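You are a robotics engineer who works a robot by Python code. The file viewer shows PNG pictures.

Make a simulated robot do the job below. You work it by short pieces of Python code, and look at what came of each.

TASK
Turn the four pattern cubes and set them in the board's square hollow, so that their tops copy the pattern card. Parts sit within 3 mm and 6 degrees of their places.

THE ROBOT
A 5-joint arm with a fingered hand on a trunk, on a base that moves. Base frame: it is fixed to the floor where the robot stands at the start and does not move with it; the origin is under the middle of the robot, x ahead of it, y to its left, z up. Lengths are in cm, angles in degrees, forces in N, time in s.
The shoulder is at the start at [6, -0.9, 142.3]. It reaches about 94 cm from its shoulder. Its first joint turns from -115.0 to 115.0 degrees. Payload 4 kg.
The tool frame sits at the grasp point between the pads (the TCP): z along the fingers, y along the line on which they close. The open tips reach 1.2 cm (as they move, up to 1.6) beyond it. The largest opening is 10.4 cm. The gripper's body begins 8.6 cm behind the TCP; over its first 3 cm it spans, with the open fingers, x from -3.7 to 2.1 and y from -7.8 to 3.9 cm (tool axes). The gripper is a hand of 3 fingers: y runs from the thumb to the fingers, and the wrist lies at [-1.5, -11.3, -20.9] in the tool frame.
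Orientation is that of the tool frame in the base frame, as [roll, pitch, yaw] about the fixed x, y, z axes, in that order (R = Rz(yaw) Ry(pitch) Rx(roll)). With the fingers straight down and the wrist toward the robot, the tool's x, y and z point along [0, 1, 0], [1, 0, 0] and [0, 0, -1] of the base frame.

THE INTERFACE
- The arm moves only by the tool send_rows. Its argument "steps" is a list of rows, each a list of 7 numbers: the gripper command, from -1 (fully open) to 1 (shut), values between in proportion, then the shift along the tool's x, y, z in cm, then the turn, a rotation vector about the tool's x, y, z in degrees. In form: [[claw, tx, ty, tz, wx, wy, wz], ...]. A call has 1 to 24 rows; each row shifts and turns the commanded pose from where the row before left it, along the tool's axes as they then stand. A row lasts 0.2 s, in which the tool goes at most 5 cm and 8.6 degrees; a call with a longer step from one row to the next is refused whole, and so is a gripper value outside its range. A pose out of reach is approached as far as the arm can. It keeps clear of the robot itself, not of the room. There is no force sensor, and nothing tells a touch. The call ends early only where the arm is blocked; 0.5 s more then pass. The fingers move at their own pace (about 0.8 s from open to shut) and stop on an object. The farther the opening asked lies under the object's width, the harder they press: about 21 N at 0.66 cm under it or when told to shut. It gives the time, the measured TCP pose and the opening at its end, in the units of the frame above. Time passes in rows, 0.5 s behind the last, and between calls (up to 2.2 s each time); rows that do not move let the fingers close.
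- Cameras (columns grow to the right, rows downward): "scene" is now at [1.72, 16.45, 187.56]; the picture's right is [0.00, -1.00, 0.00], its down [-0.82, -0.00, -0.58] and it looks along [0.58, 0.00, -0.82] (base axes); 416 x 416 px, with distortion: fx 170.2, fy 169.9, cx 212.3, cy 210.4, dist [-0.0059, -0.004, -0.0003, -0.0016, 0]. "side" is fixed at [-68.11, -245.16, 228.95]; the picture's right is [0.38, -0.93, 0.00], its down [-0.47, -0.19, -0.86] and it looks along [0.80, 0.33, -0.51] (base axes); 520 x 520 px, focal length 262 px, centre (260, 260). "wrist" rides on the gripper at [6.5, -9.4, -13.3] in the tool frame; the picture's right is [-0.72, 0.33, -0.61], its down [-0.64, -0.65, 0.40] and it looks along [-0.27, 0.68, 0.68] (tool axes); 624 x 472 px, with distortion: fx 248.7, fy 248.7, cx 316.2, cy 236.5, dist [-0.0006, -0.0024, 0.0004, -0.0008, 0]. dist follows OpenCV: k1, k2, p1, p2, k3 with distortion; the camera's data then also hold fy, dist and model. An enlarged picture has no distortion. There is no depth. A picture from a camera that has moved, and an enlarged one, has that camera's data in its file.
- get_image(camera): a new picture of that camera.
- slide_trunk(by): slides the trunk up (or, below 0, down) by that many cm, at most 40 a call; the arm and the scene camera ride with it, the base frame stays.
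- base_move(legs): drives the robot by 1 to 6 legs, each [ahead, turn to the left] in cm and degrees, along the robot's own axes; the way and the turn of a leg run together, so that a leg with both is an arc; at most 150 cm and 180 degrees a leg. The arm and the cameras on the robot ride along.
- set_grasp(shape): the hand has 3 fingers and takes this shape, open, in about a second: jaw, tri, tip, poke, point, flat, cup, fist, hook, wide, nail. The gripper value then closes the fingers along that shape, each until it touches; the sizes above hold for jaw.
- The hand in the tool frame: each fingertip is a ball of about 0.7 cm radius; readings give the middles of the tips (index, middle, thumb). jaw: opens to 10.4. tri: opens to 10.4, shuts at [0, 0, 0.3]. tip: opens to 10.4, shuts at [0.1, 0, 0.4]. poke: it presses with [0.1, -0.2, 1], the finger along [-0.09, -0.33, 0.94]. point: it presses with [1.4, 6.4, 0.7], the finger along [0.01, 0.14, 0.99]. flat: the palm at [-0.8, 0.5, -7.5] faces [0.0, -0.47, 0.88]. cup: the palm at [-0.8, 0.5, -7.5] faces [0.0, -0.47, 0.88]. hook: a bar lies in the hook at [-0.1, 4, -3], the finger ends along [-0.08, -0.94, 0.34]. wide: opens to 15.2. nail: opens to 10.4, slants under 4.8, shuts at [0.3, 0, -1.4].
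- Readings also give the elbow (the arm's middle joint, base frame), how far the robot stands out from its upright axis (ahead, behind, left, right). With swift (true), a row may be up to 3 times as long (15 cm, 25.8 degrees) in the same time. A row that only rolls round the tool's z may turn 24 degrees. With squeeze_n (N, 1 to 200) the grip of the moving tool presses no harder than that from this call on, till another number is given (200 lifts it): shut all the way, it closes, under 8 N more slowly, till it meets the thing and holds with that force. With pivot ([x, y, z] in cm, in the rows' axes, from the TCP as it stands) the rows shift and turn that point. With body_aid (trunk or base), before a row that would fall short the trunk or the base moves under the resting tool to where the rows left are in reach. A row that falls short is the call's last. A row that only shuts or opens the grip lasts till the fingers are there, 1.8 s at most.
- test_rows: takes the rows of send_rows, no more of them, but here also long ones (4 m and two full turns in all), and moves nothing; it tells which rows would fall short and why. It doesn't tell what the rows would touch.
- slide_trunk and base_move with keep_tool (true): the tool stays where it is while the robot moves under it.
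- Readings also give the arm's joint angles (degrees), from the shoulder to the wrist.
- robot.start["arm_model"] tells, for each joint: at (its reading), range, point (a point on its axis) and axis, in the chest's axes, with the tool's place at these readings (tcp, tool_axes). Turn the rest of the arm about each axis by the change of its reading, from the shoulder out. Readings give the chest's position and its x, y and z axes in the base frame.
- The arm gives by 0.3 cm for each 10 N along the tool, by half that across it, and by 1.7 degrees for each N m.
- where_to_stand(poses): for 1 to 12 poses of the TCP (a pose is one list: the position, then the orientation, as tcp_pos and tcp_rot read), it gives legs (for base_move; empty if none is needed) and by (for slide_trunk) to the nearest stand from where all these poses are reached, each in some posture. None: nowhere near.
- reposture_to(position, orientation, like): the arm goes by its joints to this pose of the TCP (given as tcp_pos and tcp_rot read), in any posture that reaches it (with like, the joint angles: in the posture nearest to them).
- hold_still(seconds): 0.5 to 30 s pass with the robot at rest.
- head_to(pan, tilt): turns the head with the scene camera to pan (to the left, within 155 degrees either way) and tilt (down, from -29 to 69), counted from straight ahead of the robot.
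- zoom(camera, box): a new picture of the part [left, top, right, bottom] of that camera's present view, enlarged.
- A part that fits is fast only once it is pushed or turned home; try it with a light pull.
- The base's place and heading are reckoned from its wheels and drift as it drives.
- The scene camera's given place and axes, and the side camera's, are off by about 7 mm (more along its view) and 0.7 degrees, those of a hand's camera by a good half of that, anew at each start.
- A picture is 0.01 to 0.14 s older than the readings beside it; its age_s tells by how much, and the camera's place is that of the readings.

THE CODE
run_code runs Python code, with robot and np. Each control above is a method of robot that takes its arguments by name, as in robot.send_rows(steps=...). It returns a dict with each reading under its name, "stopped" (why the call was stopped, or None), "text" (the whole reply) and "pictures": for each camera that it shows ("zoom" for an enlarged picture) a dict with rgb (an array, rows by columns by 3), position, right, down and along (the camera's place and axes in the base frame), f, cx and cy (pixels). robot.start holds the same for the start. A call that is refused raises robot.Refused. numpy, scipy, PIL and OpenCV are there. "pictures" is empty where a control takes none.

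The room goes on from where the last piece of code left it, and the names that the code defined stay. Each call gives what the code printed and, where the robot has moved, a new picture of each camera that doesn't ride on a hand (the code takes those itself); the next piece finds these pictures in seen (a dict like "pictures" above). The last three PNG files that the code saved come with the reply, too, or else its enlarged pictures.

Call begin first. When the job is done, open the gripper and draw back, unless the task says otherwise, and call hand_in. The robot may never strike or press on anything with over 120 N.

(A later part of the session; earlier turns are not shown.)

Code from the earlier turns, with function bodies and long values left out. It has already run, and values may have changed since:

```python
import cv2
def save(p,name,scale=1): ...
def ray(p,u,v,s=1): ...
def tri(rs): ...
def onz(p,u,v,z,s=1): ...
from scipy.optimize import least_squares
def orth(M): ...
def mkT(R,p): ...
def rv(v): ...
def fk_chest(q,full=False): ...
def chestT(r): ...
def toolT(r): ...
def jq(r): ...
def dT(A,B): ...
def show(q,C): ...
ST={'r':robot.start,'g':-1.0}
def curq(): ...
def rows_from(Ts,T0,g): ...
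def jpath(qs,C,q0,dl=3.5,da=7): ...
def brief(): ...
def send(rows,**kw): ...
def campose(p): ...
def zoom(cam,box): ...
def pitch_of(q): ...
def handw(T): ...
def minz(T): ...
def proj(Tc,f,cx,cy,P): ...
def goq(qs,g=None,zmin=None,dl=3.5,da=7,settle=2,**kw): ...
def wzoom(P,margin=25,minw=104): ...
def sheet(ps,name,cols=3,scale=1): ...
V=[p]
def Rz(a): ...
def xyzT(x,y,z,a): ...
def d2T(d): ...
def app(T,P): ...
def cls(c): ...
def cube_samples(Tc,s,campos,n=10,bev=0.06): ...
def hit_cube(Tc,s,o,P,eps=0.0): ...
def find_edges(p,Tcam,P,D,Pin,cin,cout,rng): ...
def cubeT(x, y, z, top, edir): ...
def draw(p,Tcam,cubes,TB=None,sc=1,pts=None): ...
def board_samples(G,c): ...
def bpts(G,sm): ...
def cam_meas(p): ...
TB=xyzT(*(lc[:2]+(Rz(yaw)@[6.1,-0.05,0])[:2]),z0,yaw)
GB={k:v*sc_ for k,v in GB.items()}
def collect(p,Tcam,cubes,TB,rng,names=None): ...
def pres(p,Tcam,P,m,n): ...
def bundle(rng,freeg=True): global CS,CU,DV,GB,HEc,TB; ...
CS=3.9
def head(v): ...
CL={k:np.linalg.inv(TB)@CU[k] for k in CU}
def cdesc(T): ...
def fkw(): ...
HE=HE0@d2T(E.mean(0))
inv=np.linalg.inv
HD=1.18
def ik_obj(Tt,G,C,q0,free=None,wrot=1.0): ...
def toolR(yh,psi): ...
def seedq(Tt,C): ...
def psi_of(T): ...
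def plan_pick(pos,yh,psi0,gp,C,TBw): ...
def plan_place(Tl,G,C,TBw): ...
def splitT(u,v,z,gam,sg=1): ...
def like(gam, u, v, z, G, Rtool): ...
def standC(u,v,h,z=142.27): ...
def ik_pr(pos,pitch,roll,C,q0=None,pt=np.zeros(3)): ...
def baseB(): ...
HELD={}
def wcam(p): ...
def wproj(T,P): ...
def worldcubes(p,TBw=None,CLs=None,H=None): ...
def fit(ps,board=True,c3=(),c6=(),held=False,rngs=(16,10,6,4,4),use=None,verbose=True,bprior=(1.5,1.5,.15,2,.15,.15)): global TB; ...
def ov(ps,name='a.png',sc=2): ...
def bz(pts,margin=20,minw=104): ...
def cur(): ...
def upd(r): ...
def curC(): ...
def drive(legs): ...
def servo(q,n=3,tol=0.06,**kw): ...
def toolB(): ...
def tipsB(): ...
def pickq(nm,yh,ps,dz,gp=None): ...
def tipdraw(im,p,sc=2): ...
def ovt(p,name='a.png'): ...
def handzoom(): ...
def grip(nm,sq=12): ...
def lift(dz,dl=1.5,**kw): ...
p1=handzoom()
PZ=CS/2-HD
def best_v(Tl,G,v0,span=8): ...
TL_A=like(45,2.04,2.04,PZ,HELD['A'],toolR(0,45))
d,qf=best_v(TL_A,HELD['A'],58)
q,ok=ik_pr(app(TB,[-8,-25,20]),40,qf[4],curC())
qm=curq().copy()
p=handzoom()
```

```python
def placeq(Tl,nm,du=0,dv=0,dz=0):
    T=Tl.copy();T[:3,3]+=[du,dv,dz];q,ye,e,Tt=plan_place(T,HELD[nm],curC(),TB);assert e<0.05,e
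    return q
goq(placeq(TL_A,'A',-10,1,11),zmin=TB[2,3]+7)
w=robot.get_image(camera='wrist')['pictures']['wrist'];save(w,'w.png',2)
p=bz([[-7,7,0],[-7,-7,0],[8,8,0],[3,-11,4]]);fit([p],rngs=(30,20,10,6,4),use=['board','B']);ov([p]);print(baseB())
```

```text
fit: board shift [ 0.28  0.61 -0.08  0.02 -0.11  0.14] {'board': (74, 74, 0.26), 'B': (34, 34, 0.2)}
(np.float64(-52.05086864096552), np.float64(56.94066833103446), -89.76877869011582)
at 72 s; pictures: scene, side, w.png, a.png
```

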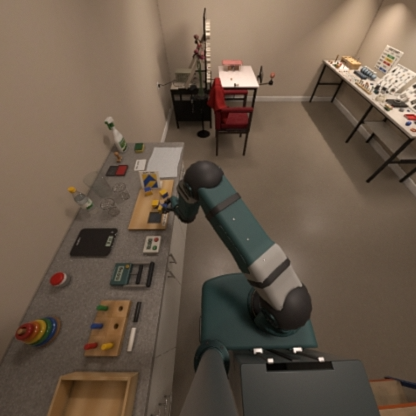

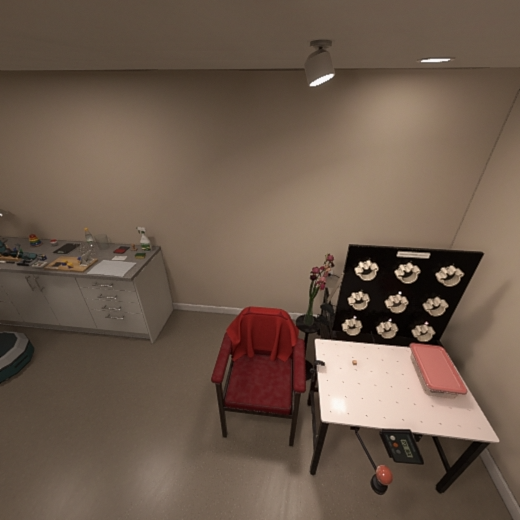

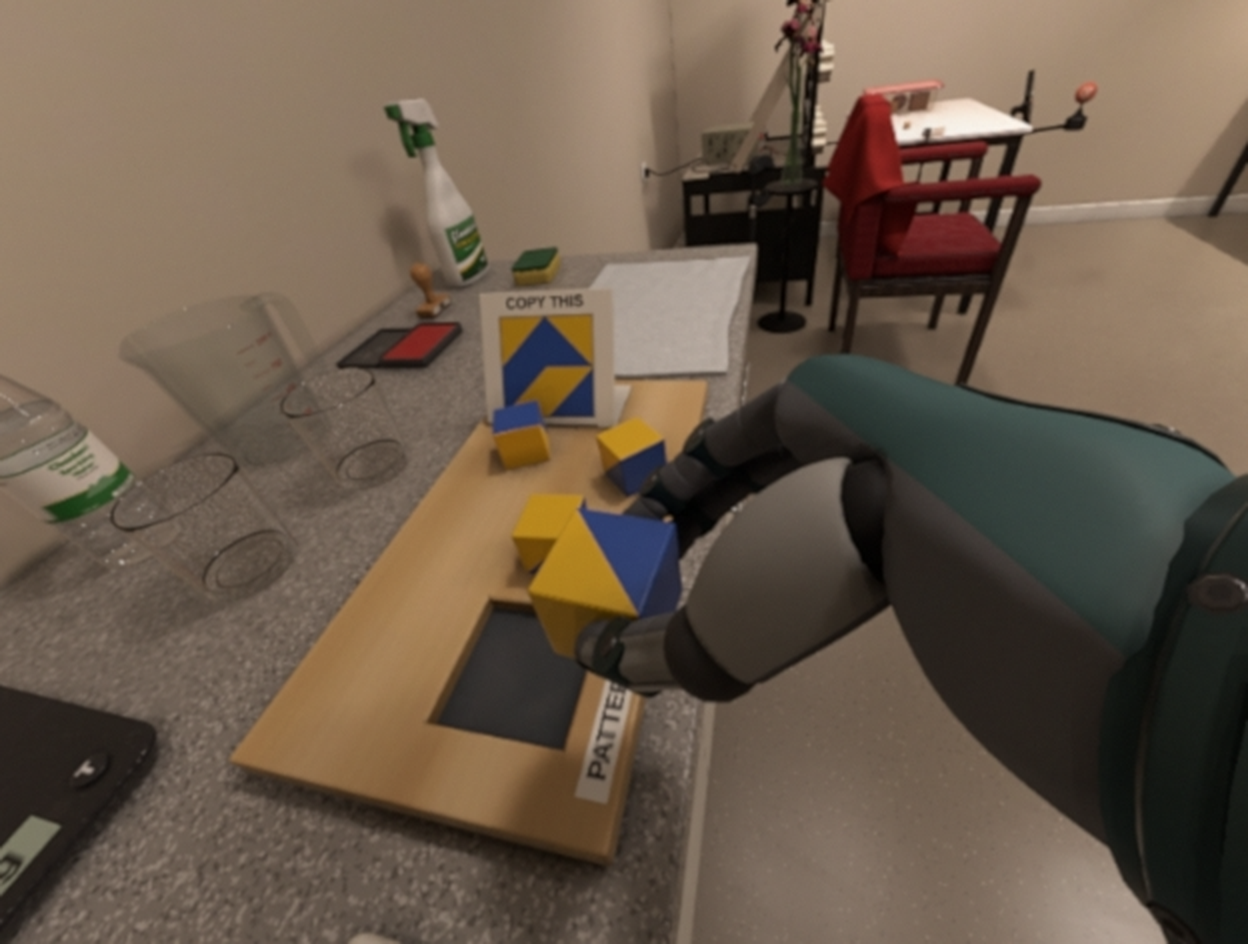

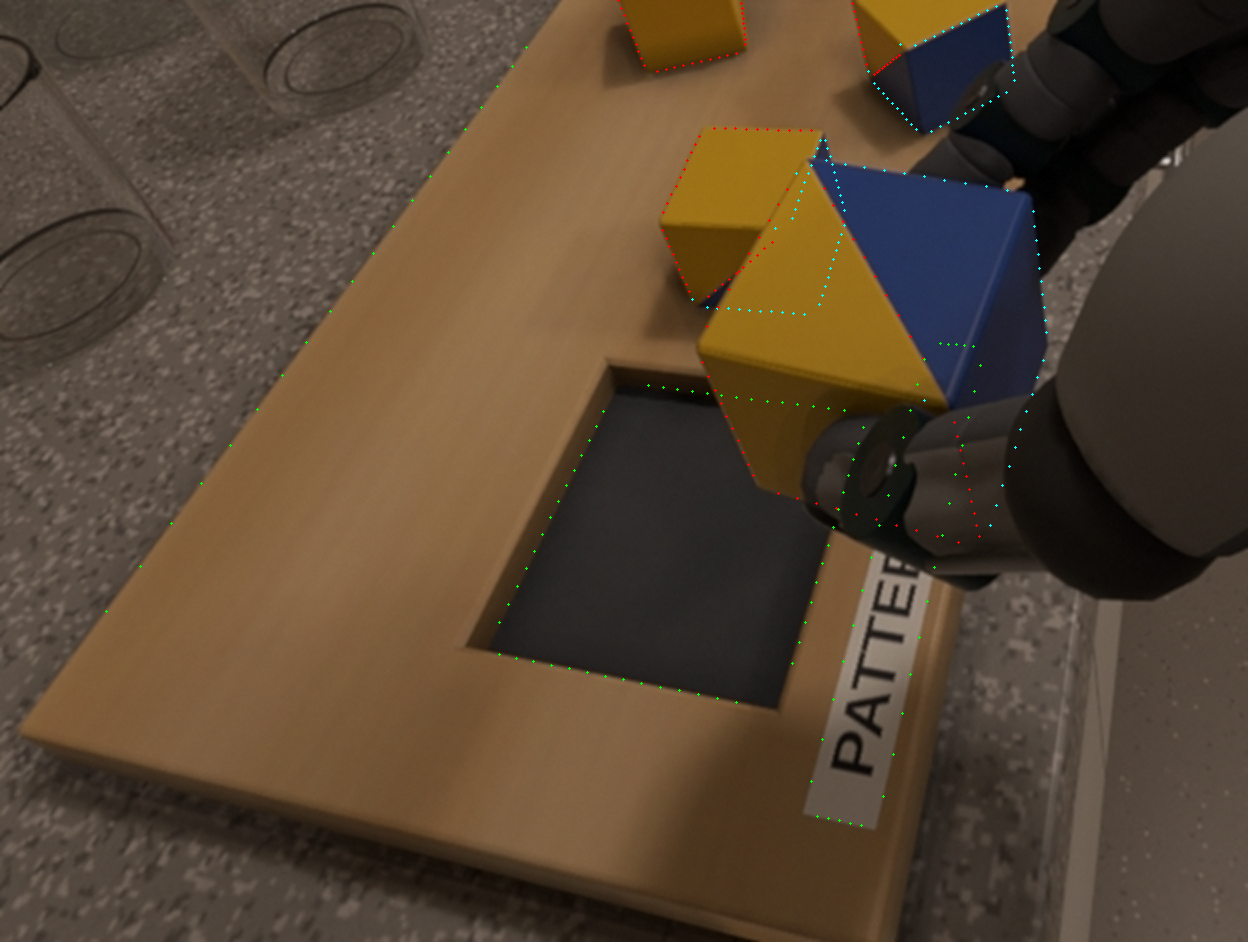

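```python
HPOLY=np.array([(570,665),(575,625),(600,613),(678,600),(683,550),(650,525),(615,515),(650,468),(695,412),(720,408),(783,374),(820,349),(900,358),(1260,455),(1260,960),(1120,960),(1085,840),(985,785),(915,705),(888,612),(742,706),(700,706),(655,702),(605,692)],np.float32)/2
_fe=find_edges
def find_edges(p,Tcam,P,D,Pin,cin,cout,rng):
    idx,m,n=_fe(p,Tcam,P,D,Pin,cin,cout,rng)
    if len(idx) and p.get('cam')=='wrist':
        uv=(m-[p['cx'],p['cy']])/p['f']*248.7+[316.2,236.5]
        k=np.array([cv2.pointPolygonTest(HPOLY,(float(a),float(b)),False)<0 for a,b in uv])
        return idx[k],m[k],n[k]
    return idx,m,n
def heldB(p,nm): return inv(p['TB'])@p['cubes'][nm]
def look_held(nm,use=None,extra=(),**kw):
    c=(toolB()@HELD[nm])[:3,3]
    p=bz([[-6,6,0],[-4,-4,0],[4,-4,0],[5,5,0],c+[2,2,2],c+[2,-2,2],c+[-2,-2,2]]+list(extra),margin=12)
    fit([p],held=True,use=use or ['board']+list(CL),rngs=(10,6,4,4),**kw)
    print('   cube in board:',cdesc(heldB(p,nm)));return p
TL_A=like(45,2.07,2.07,PZ,HELD['A'],toolR(0,45))
q,ye,e,T=plan_place(TL_A,HELD['A'],curC(),TB);print(q,ye,e,psi_of(T));print('tips at the end',app(T,np.array(ST['r']['fingertips'])))
goq([placeq(TL_A,'A',-0.1,-0.1,9),placeq(TL_A,'A',-0.1,-0.1,3)],dl=2.5);print(servo(placeq(TL_A,'A',-0.1,-0.1,3)))
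p=look_held('A');ovt(p)
```

```text
[-43.96  80.51  74.12 -32.5   61.59] -0.3393590810153595 1.0699626235527154e-08 48.24183647639186
tips at the end [[ 1.85 -0.47  1.78]
 [ 0.65 -0.46  0.72]
 [ 1.44  4.44  1.51]]
[ 0.1  -0.04 -0.02 -0.13  0.3  -0.16]
fit: board shift [ 0.03 -0.09 -0.08 -0.29 -0.01 -0.04] {'board': (36, 36, 0.18), 'A': (41, 41, 0.16)}
   held A pos [-0.03 -0.39  1.28] moved [0.09 0.02 0.   0.58 1.2  0.3 ]
   cube in board: pos [1.95 2.   3.8 ] split top, yellow corner 45.1 tilt 1.2
at 76 s; pictures: scene, side, a.png
```

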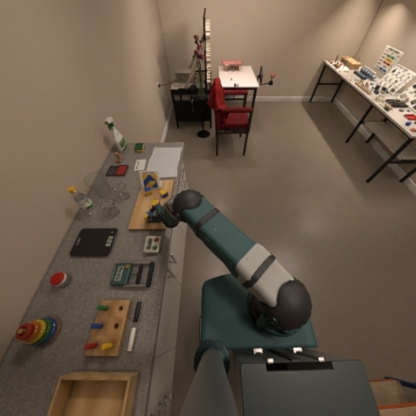

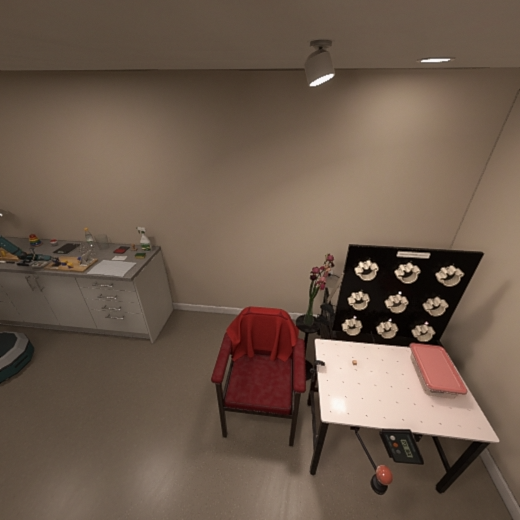

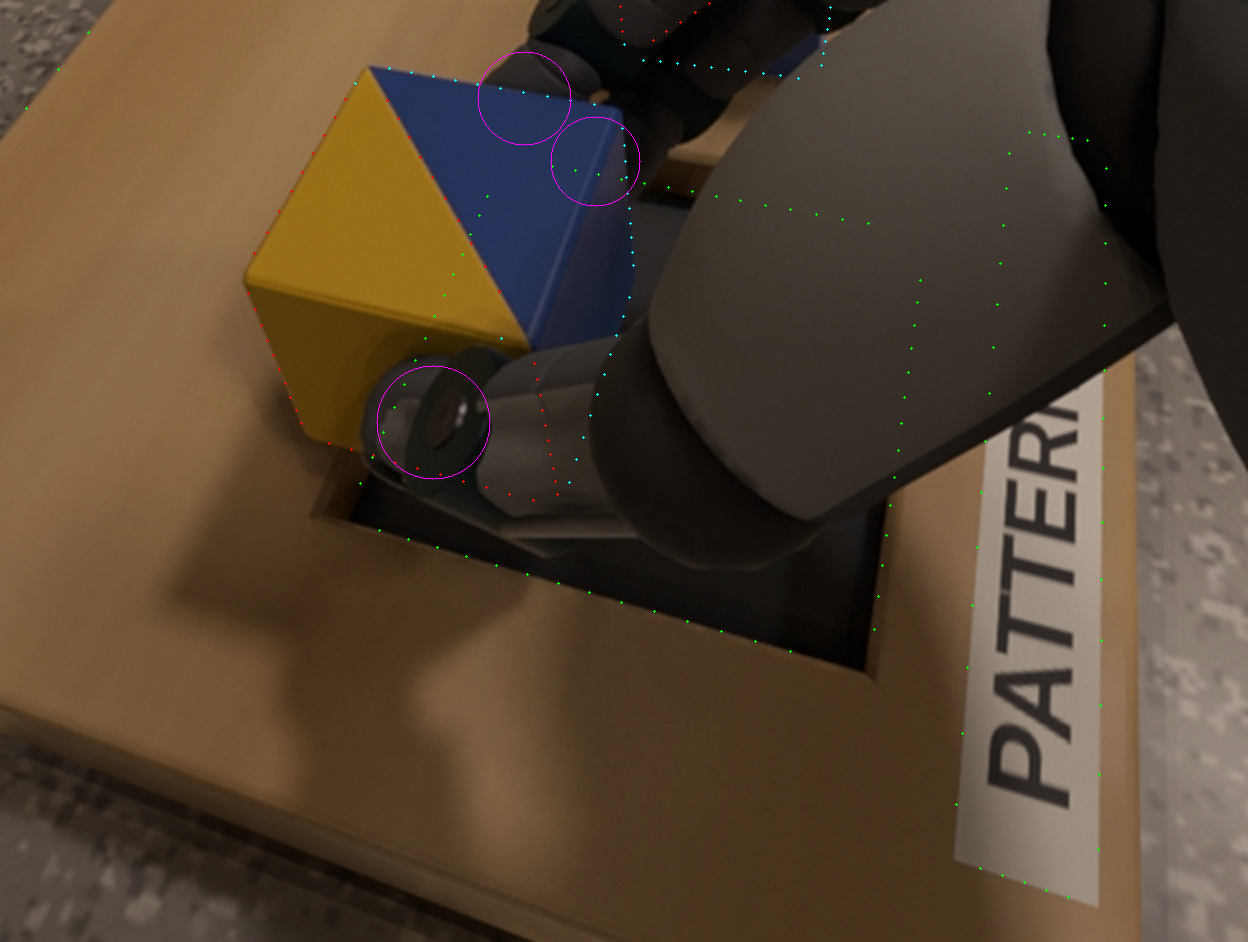

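```python
goq([placeq(TL_A,'A',-0.1,-0.1,dz) for dz in (2,1.3,0.7)],dl=0.5)
p=look_held('A')
goq([placeq(TL_A,'A',0,0,0.4),placeq(TL_A,'A',0,0,0.08)],dl=0.3);print(servo(placeq(TL_A,'A',0,0,0.08),n=2))
p=look_held('A');ovt(p);print(ST['r']['fingertips'])
```

```text
fit: board shift [-0.05 -0.04 -0.1   0.17 -0.01 -0.01] {'board': (17, 17, 0.11), 'A': (40, 40, 0.2)}
   held A pos [-0.02 -0.41  1.24] moved [ 0.01 -0.03 -0.04 -0.33  0.45 -0.66]
   cube in board: pos [1.97 2.05 1.58] split top, yellow corner 45.8 tilt 1.1
[ 0.08 -0.06  0.01  0.1   0.05  0.16]
fit: board shift [ 0.02 -0.02 -0.07 -0.02 -0.01 -0.01] {'board': (17, 17, 0.05), 'A': (37, 37, 0.15)}
   held A pos [ 0.09 -0.39  1.22] moved [ 0.11  0.02 -0.01 -0.8   0.43  0.97]
   cube in board: pos [2.05 2.02 0.97] split top, yellow corner 44.6 tilt 0.4
[[0.6, 2.15, 0.37], [-0.93, 2.18, 0.43], [0.15, -2.79, 0.29]]
at 80 s; pictures: scene, side, a.png
```

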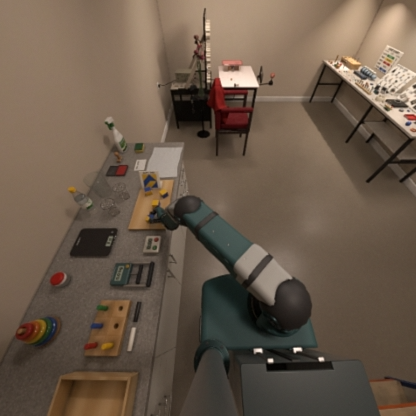

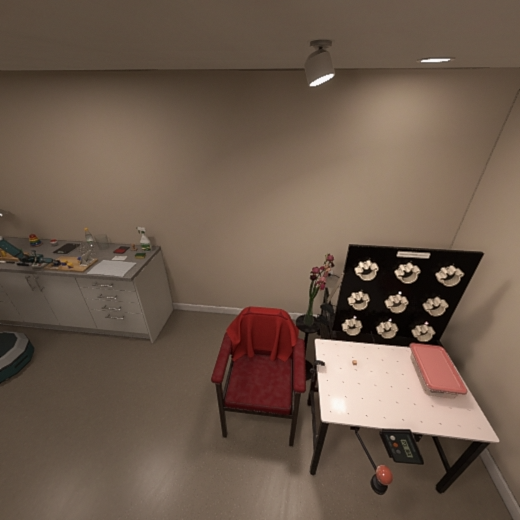

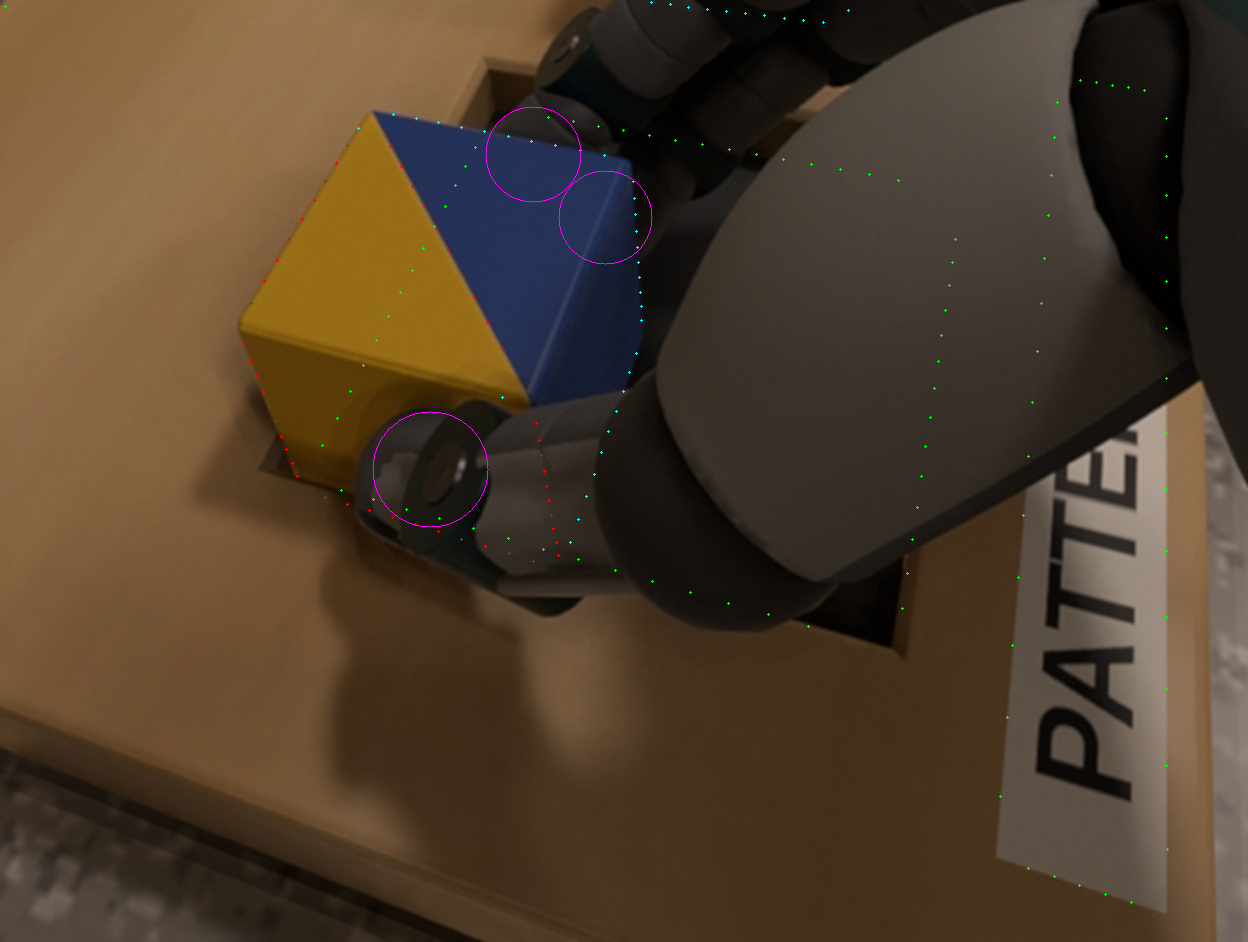

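```python
def release(nm,g=-0.05,flatz=None):
    T=toolB()@HELD[nm]
    ST['g']=g;r=send([[g,0,0,0,0,0,0]]*3);del HELD[nm]
    sg=1 if T[2,0]>0 else -1
    CL[nm]=splitT(T[0,3],T[1,3],T[2,3] if flatz is None else flatz,head(T[:3,1]+T[:3,2]),sg)
    print('released',r['gripper_width'],r['fingertips'])
def anchor():
    global TB
    TB=xyzT(TB[0,3],TB[1,3],93.28,head(TB[:3,0]))
print(TB[:3,3]);release('A',flatz=PZ);anchor()
lift(9)
q,ok=ik_pr(app(TB,[-6,-3,12]),58,40,curC());print(q,ok);goq(q,zmin=TB[2,3]+6)
p=bz([[-7,7,0],[-7,-7,0],[6,6,3],[3,-11,4]]);fit([p],c6=['A'],c3=['B']);ov([p]);print(TB[:3,3])
```

```text
[58.28 16.59 93.  ]
released 5.5 [[0.59, 3.52, 0.45], [-1.12, 3.49, 0.4], [-0.05, -3.63, 0.31]]
[-37.38  62.97  71.58  13.45  40.  ] True
fit: board shift [ 0.04  0.07 -0.14  0.16  0.03  0.03] {'board': (82, 79, 0.24), 'A': (53, 53, 0.2), 'C': (47, 43, 0.41), 'B': (46, 44, 0.54)}
   B pos [ 0.22 -8.31  1.95] top y e 1.9
   A pos [2.02 1.94 1.02] split top, yellow corner 44.3 tilt 0.2
[58.3  16.67 93.14]
at 86 s; pictures: scene, side, a.png
```

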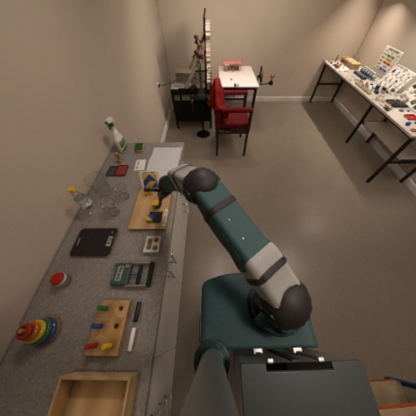

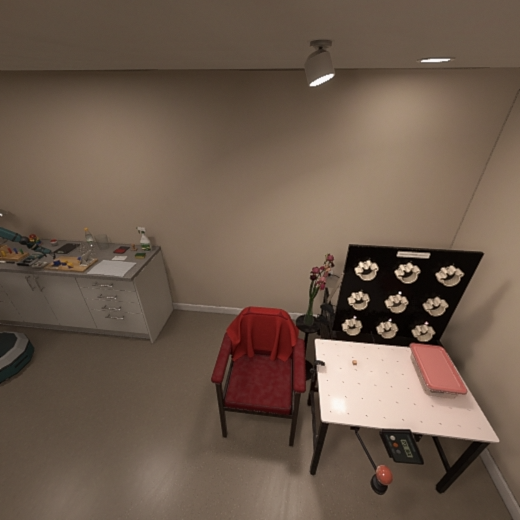

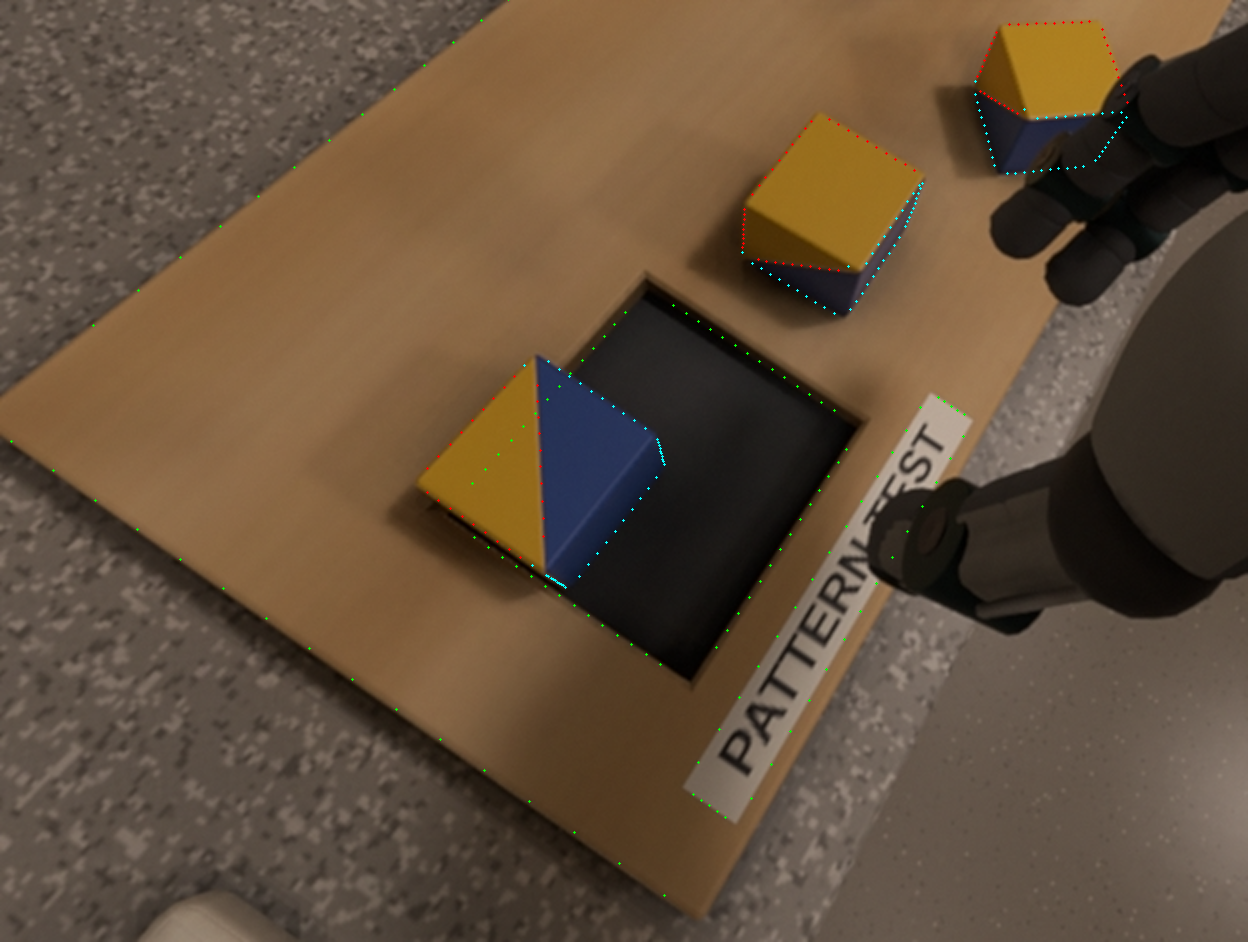

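```python
ps=[p]
for pos,pi,ro in [([-3,-1,9],35,10),([-2,-4,11],45,-35)]:
    q,ok=ik_pr(app(TB,pos),pi,ro,curC());print(q,ok,minz(curC()@fk_chest(q))-TB[2,3]);goq(q,zmin=TB[2,3]+5)
    ps.append(bz([[-7,7,0],[-7,-7,0],[6,6,3],[3,-11,4]],margin=8))
fit(ps,c6=['A','B']);ov(ps);print(TB[:3,3])
for p in ps:
    fit([p],c6=['A','B'],verbose=False);print(cdesc(CL['A']),cdesc(CL['B']),TB[:3,3])
```

```text
[-41.38  65.85  83.13 -23.99  10.  ] True 6.017187124762543
[-42.63  67.13  68.14  -0.28 -35.  ] True 9.594884334369624
fit: board shift [-0.   -0.04  0.09 -0.02  0.27  0.13] {'board': (227, 213, 0.29), 'C': (70, 63, 0.43), 'B': (165, 164, 0.13), 'A': (153, 150, 0.15), 'D': (17, 7, 1.07)}
   A pos [2.02 1.98 0.88] split top, yellow corner 44.4 tilt 0.5
   B pos [ 0.17 -8.21  2.13] top y e 2.4
[58.31 16.63 93.23]
pos [1.96 1.99 1.1 ] split top, yellow corner 44.1 tilt 0.7 pos [ 0.13 -8.14  2.35] top y e 2.2 [58.3  16.67 93.16]
pos [2.02 2.01 0.91] split top, yellow corner 44.6 tilt 0.4 pos [ 0.2  -8.17  2.16] top y e 3.1 [58.31 16.65 93.21]
pos [2.02 1.97 0.86] split top, yellow corner 44.5 tilt 0.4 pos [ 0.16 -8.18  2.14] top y e 2.6 [58.3  16.59 93.32]
at 90 s; pictures: scene, side, a.png
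```

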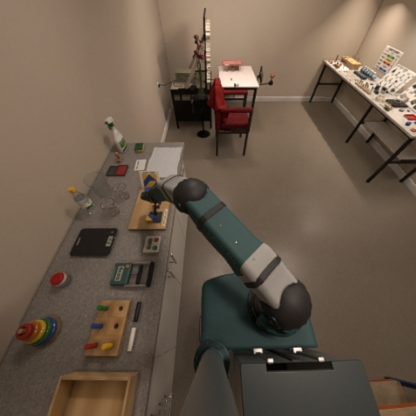

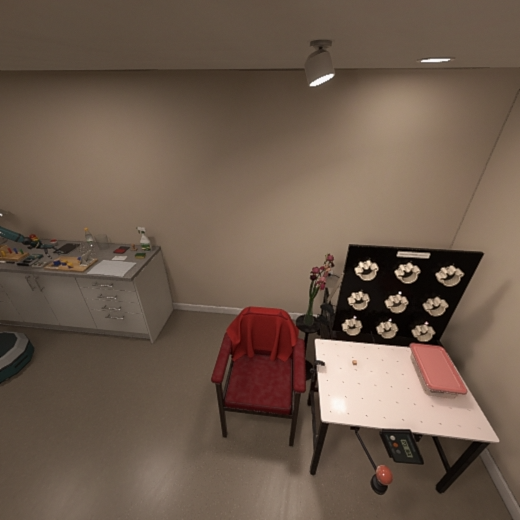

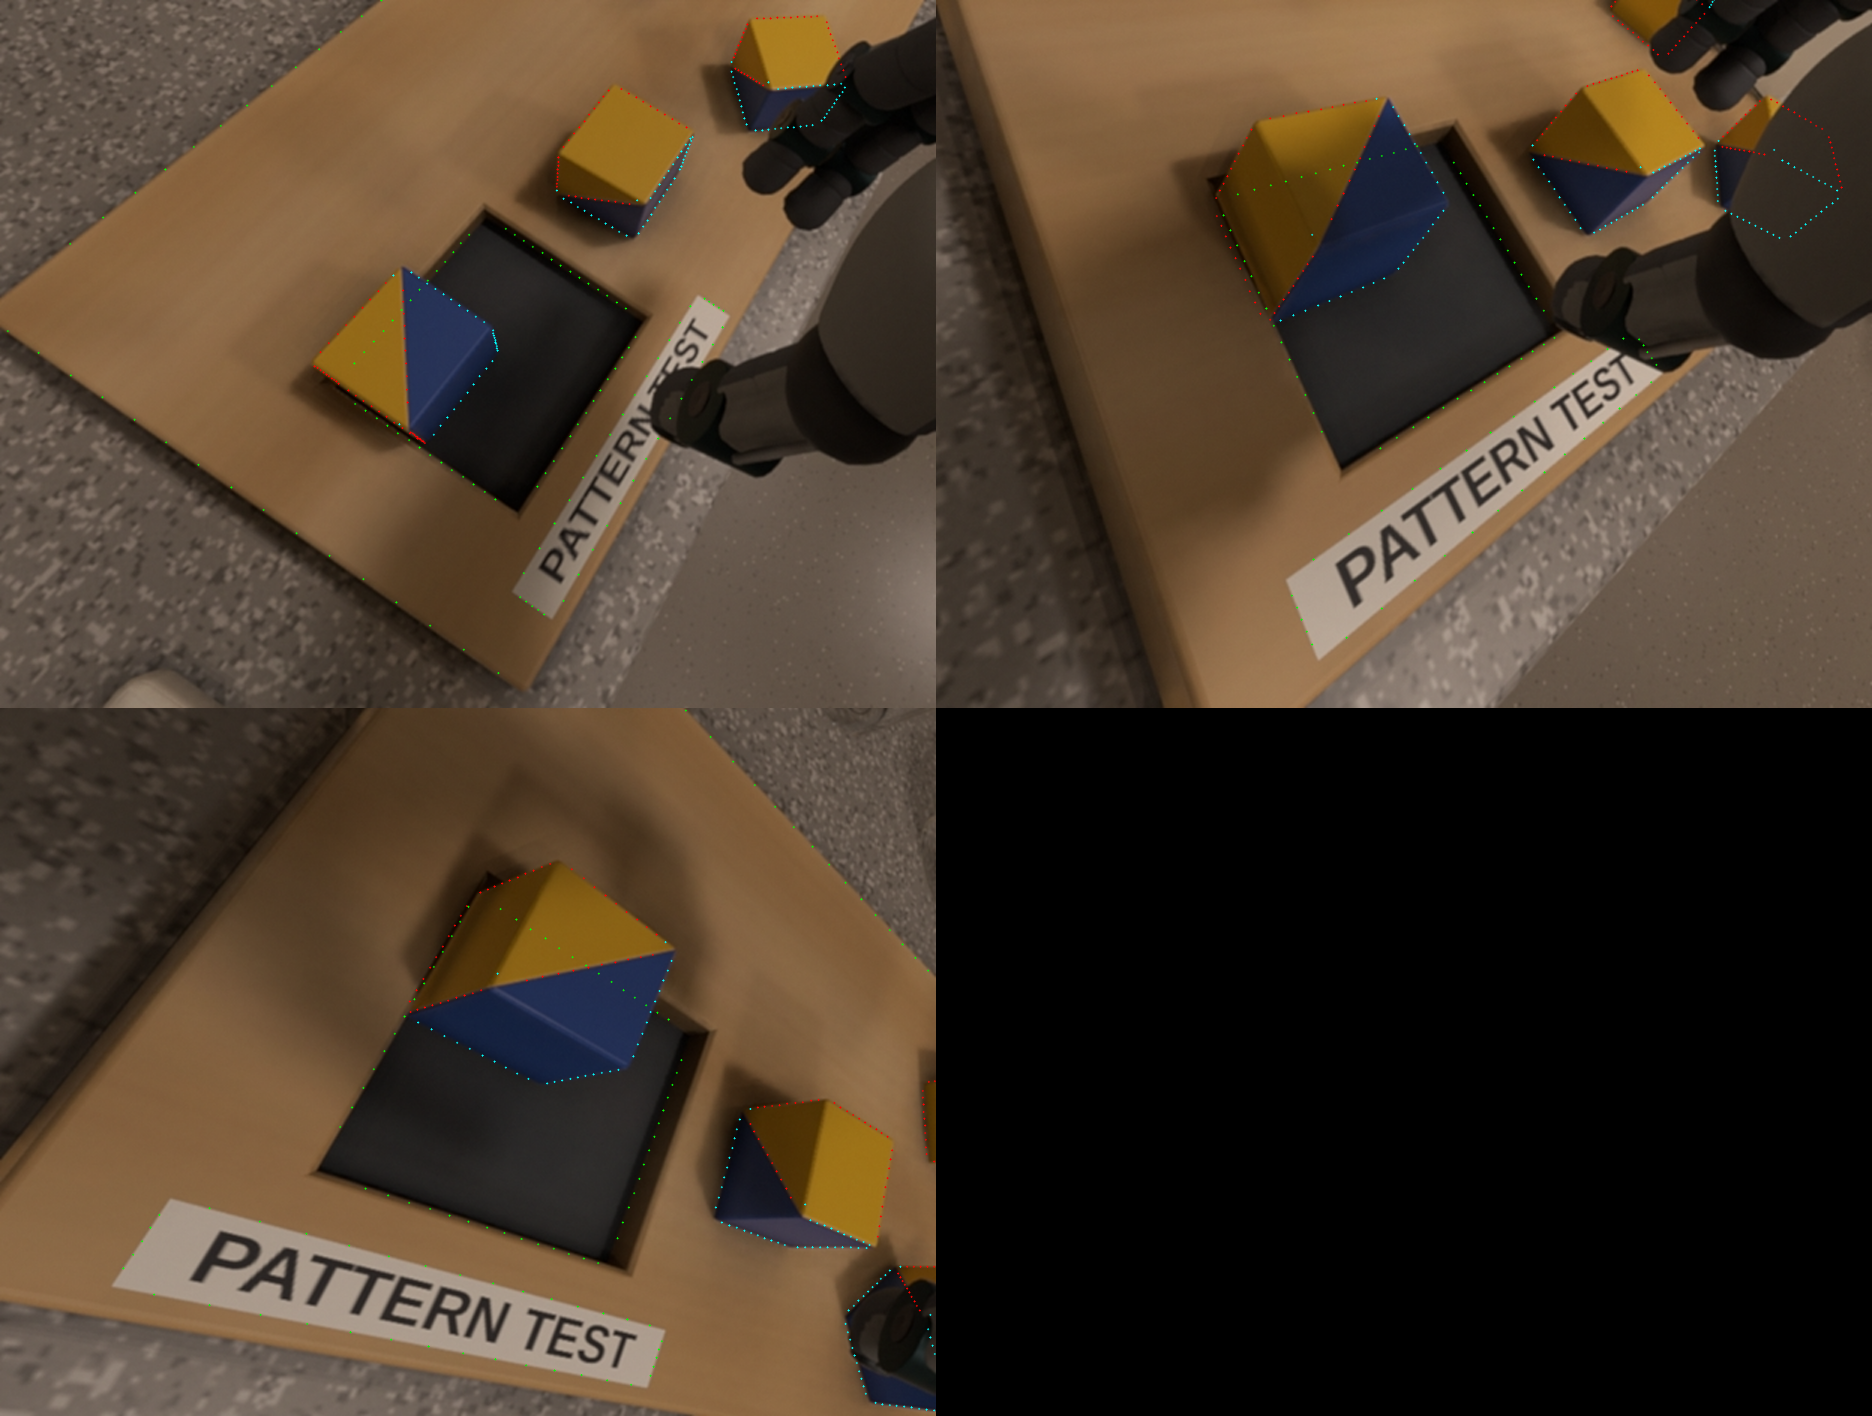

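```python
BEV=0.06
_cs=cube_samples
def cube_samples(Tc,s,campos,n=10,bev=None): return _cs(Tc,s,campos,n,BEV if bev is None else bev)
TB_S0=xyzT(57.79,16.63,93.28,15.304)
CL_old=dict(A=cubeT(8.53,3.07,1.95,'b',-137.3),B=cubeT(.24,-8.33,1.95,'y',2.5),C=cubeT(-3.3,-16.99,1.95,'y',-46.4),D=cubeT(7.34,-19.28,1.95,'b',113.7))
A2=splitT(2.02,1.97,PZ,44.5,1 if CL['A'][2,0]>0 else -1)
ALLV=V+ps
L={**CL_old,'A2':A2};TBs=[TB_S0,xyzT(TB[0,3],TB[1,3],93.25,head(TB[:3,0]))];DVs=np.zeros((len(ALLV),6));HEx=HE.copy()
GK=['hw','hd','cz','lu0','lu1','lv0','lv1','bl','bb']
def names(i): return ['A','B','C','D'] if i<len(V) else ['A2','B','C','D']
TWs=[p['C']@fk_chest(p['q']) for p in ALLV]
for it in range(3):
    O=[]
    for i,p in enumerate(ALLV):
        tb=TBs[i>=len(V)];O.append(collect(p,TWs[i]@HEx@d2T(DVs[i]),{k:tb@L[k] for k in names(i)},tb,4))
    ks=list(L)
    def un(x):
        he=HEx@d2T(x[:6]);tbs=[TBs[0]@xyzT(*x[6:10]),TBs[1]@xyzT(*x[10:14])];cs=CS+x[14];bv=BEV+x[15]
        G=dict(GB);G.update({k:GB[k]+x[16+i] for i,k in enumerate(GK)})
        l={}
        for i,k in enumerate(ks):
            a=x[25+3*i:28+3*i];l[k]=mkT(Rz(a[2])@L[k][:3,:3],[L[k][0,3]+a[0],L[k][1,3]+a[1],cs/2-(G['hd'] if k=='A2' else 0)])
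        return he,tbs,cs,bv,G,l,x[40:].reshape(-1,6)
    def f(x,split=False):
        he,tbs,cs,bv,G,l,dv=un(x);R=[]
        for i,p in enumerate(ALLV):
            Tc=TWs[i]@he@d2T(dv[i]);tb=tbs[i>=len(V)]
            for k,s_,m,n in O[i]:
                R.append(pres(p,Tc,app(tb,bpts(G,s_)) if k=='board' else app(tb@l[k],s_[0]*cs/2+s_[1]*bv/BEV),m,n))
        R=np.concatenate(R)
        if split:return R
        return np.r_[np.sign(R)*.5*np.sqrt(np.log1p((R/.5)**2))/.4,(dv/[.04,.04,.04,.06,.06,.06]).ravel(),x[:6]/.3,x[14:25]/.2]
    s=least_squares(f,np.r_[np.zeros(40),DVs.ravel()],max_nfev=10,x_scale=0.1)
    R=f(s.x,True);HEx,TBs,CSn,BEVn,GB,L,DVs=un(s.x);CS=CSn;BEV=BEVn
    print(np.median(abs(R)),'CS %.3f bev %.3f'%(CS,BEV),{k:round(float(v),3) for k,v in GB.items()},dT(HE,HEx),[t[2,3] for t in TBs])
for k in L: print(k,cdesc(L[k]))
print(DVs.std(0))
```

```text
0.16630506588841024 CS 3.921 bev 0.075 {'hw': 4.14, 'hd': 1.168, 'cz': 0.139, 'lu0': -6.983, 'lu1': -5.372, 'lv0': -5.981, 'lv1': 6.012, 'bl': 7.931, 'bb': 14.36, 'bf': -7.45} [ 0.01 -0.02 -0.08 -0.02 -0.01 -0.02] [np.float64(93.33599319049088), np.float64(93.28924146260547)]
0.16236637545137125 CS 3.923 bev 0.077 {'hw': 4.139, 'hd': 1.171, 'cz': 0.141, 'lu0': -6.983, 'lu1': -5.371, 'lv0': -5.982, 'lv1': 6.012, 'bl': 7.929, 'bb': 14.364, 'bf': -7.45} [ 0.01 -0.02 -0.08 -0.02 -0.01 -0.03] [np.float64(93.33475622501108), np.float64(93.28633122461552)]
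0.16236184160850803 CS 3.923 bev 0.077 {'hw': 4.139, 'hd': 1.172, 'cz': 0.142, 'lu0': -6.983, 'lu1': -5.371, 'lv0': -5.982, 'lv1': 6.012, 'bl': 7.929, 'bb': 14.364, 'bf': -7.45} [ 0.01 -0.02 -0.08 -0.02 -0.01 -0.03] [np.float64(93.33391374439204), np.float64(93.2859558086494)]
A pos [8.53 3.07 1.96] top b e -137.3
B pos [ 0.24 -8.33  1.96] top y e 2.5
C pos [ -3.29 -16.99   1.96] top y e -46.1
D pos [  7.35 -19.28   1.96] top b e 113.8
A2 pos [2.08 1.94 0.79] split top, yellow corner 44.5 tilt 0.0
[0.03 0.02 0.02 0.03 0.04 0.04]
at 90 s; pictures: none, as the robot has not moved
```

```python
HE=HEx.copy();HD=GB['hd'];PZ=CS/2-HD;TB=TBs[1].copy()
CL=dict(A=L['A2'],B=L['B'],C=L['C'],D=L['D'])
def anchor():
    global TB
    TB=xyzT(TB[0,3],TB[1,3],93.30,head(TB[:3,0]))
GP=np.array([-0.15,-0.15,1.4])
def best_pick(nm,yh,ps,d0,span=8,gp=None):
    C=curC();out=[]
    for d in np.arange(d0-span,d0+span+.1,2.):
        q,psi,e,T=plan_pick(CL[nm][:3,3],yh,ps,GP if gp is None else gp,C@xyzT(d,0,0,0),TB);out.append((d,psi,e))
    out=np.array(out);o=out[np.argsort(out[:,1])];d=float(np.interp(ps,o[:,1],o[:,0]))
    q,psi,e,T=plan_pick(CL[nm][:3,3],yh,ps,GP if gp is None else gp,C@xyzT(d,0,0,0),TB);print('drive',d,q,psi,e);return d,q
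d,qf=best_pick('B',2.5,-44,11)
lift(6)
drive([[d,0]]);anchor()
goq([pickq('B',2.5,-45,13)],g=-0.25,zmin=TB[2,3]+8)
p1=bz([[-7,7,0],[-7,-7,0],[6,6,3],[3,-11,4]],margin=8);fit([p1],rngs=(30,20,10,6,4))
goq([pickq('B',2.5,-45,6)],zmin=TB[2,3]+4)
p=bz([[-4,4,0],[-6,-7,0],[6,4,3],[3,-11,4]],margin=8);anchor();fit([p1,p],c3=['B']);ov([p1,p]);print(baseB())
```

```text
drive 11.228535440645286 [-49.57  73.52  79.87 -28.34 -58.05] -43.995886874461846 2.3725013820687916e-10
base [-51.92  46.28 -89.65]
fit: board shift [-0.06  0.11  0.07  0.14  0.07  0.01] {'board': (74, 69, 0.13), 'C': (60, 60, 0.12), 'B': (77, 77, 0.1), 'A': (53, 52, 0.14), 'D': (62, 51, 0.48)}
fit: board shift [-0.01 -0.04  0.07 -0.11  0.06  0.  ] {'board': (145, 135, 0.18), 'C': (60, 60, 0.16), 'B': (154, 154, 0.14), 'A': (105, 104, 0.15), 'D': (115, 95, 0.38)}
   B pos [ 0.25 -8.32  1.96] top y e 2.5
(np.float64(-51.87165528103388), np.float64(45.84465256399049), -89.68415969236048)
at 96 s; pictures: scene, side, a.png
```

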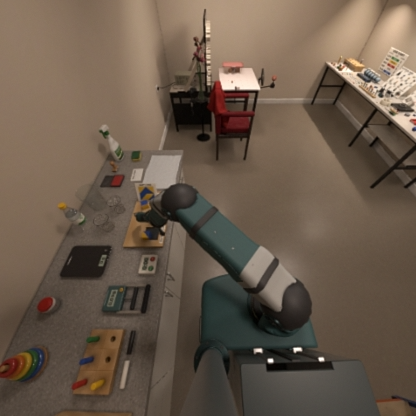

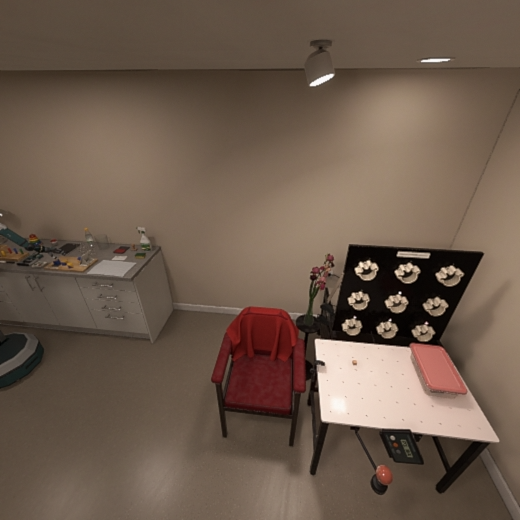

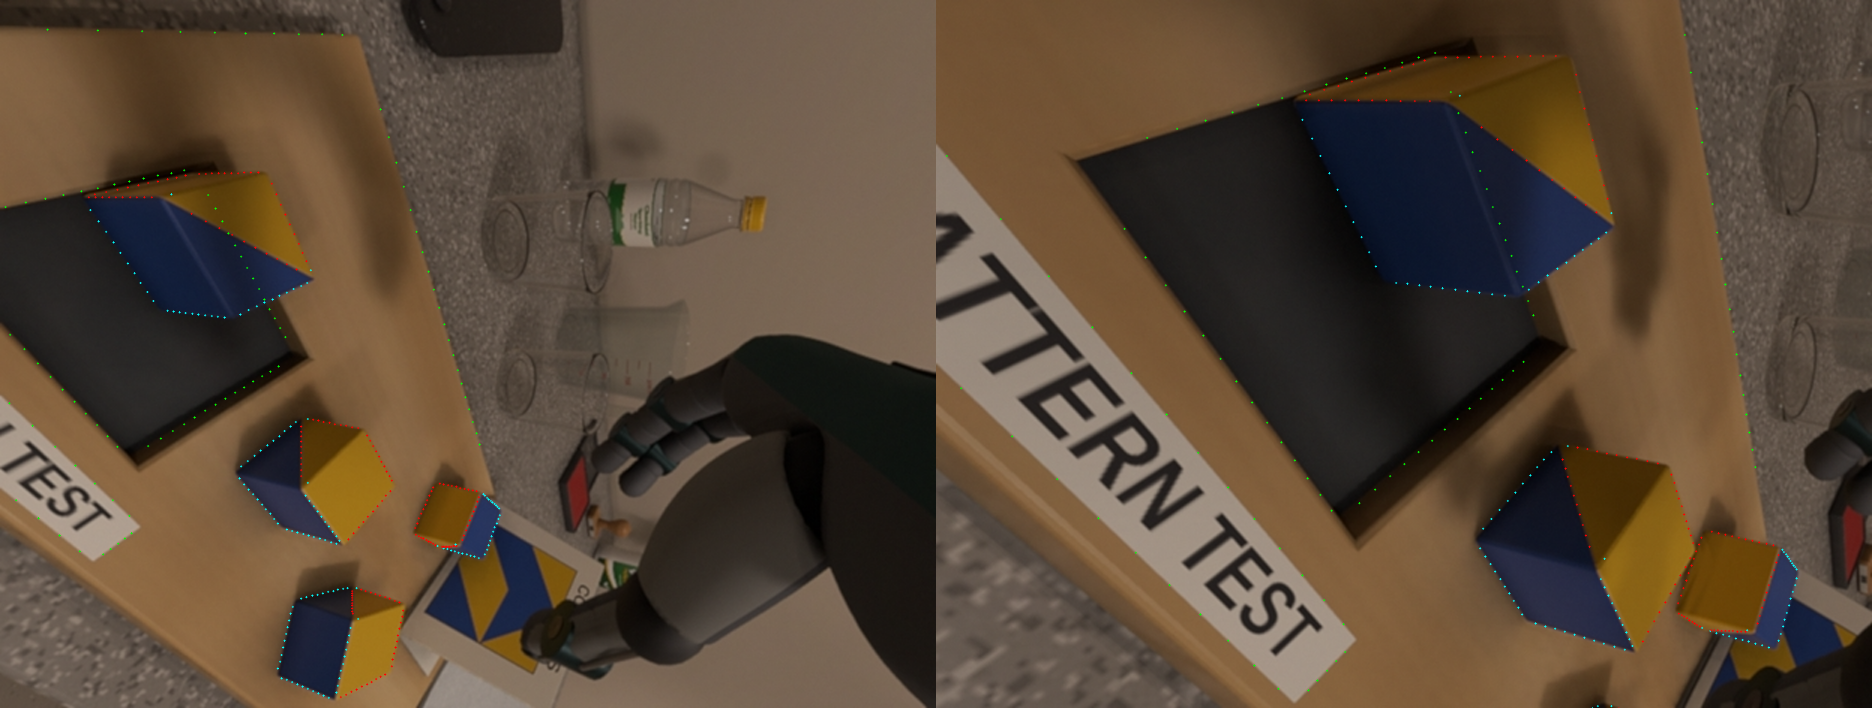

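```python
def do_pick(nm,yh,ps,gp=None,sq=12):
    g=GP if gp is None else gp
    goq([pickq(nm,yh,ps,dz,g) for dz in (4,2.5,1.2,0.4,0)],dl=1.2);print(servo(pickq(nm,yh,ps,0,g),n=2))
    p=handzoom();fit([p],board=False,c3=[nm],use=[nm])
    G=inv(p['Tc']@inv(HE))@p['cubes'][nm];print('cube in tool',G[:3,3])
    assert np.linalg.norm(G[:3,3]-g)<0.4
    grip(nm,sq);lift(6)
    p2=handzoom();fit([p2],board=False,held=True,use=[nm]);print(ST['r']['fingertips']);return p,p2
p,p2=do_pick('B',2.5,-45);ov([p,p2])
```

```text
[-0.02  0.02 -0.04 -0.1  -0.11  0.07]
fit: board shift [0. 0. 0. 0. 0. 0.] {'B': (37, 37, 0.14)}
   B pos [ 0.26 -8.27  1.96] top y e 2.6
cube in tool [-0.14 -0.12  1.32]
grip 3.23 [[0.62, 2.21, 0.43], [-1.11, 2.21, 0.34], [0.11, -2.81, 0.31]]
fit: board shift [0. 0. 0. 0. 0. 0.] {'B': (43, 43, 0.06)}
   held B pos [-0.07 -0.44  1.31] moved [ 0.06 -0.32 -0.01  0.68  0.75  1.33]
[[0.6, 2.16, 0.42], [-1.19, 2.15, 0.34], [0.04, -2.77, 0.34]]
at 103 s; pictures: scene, side, a.png
```

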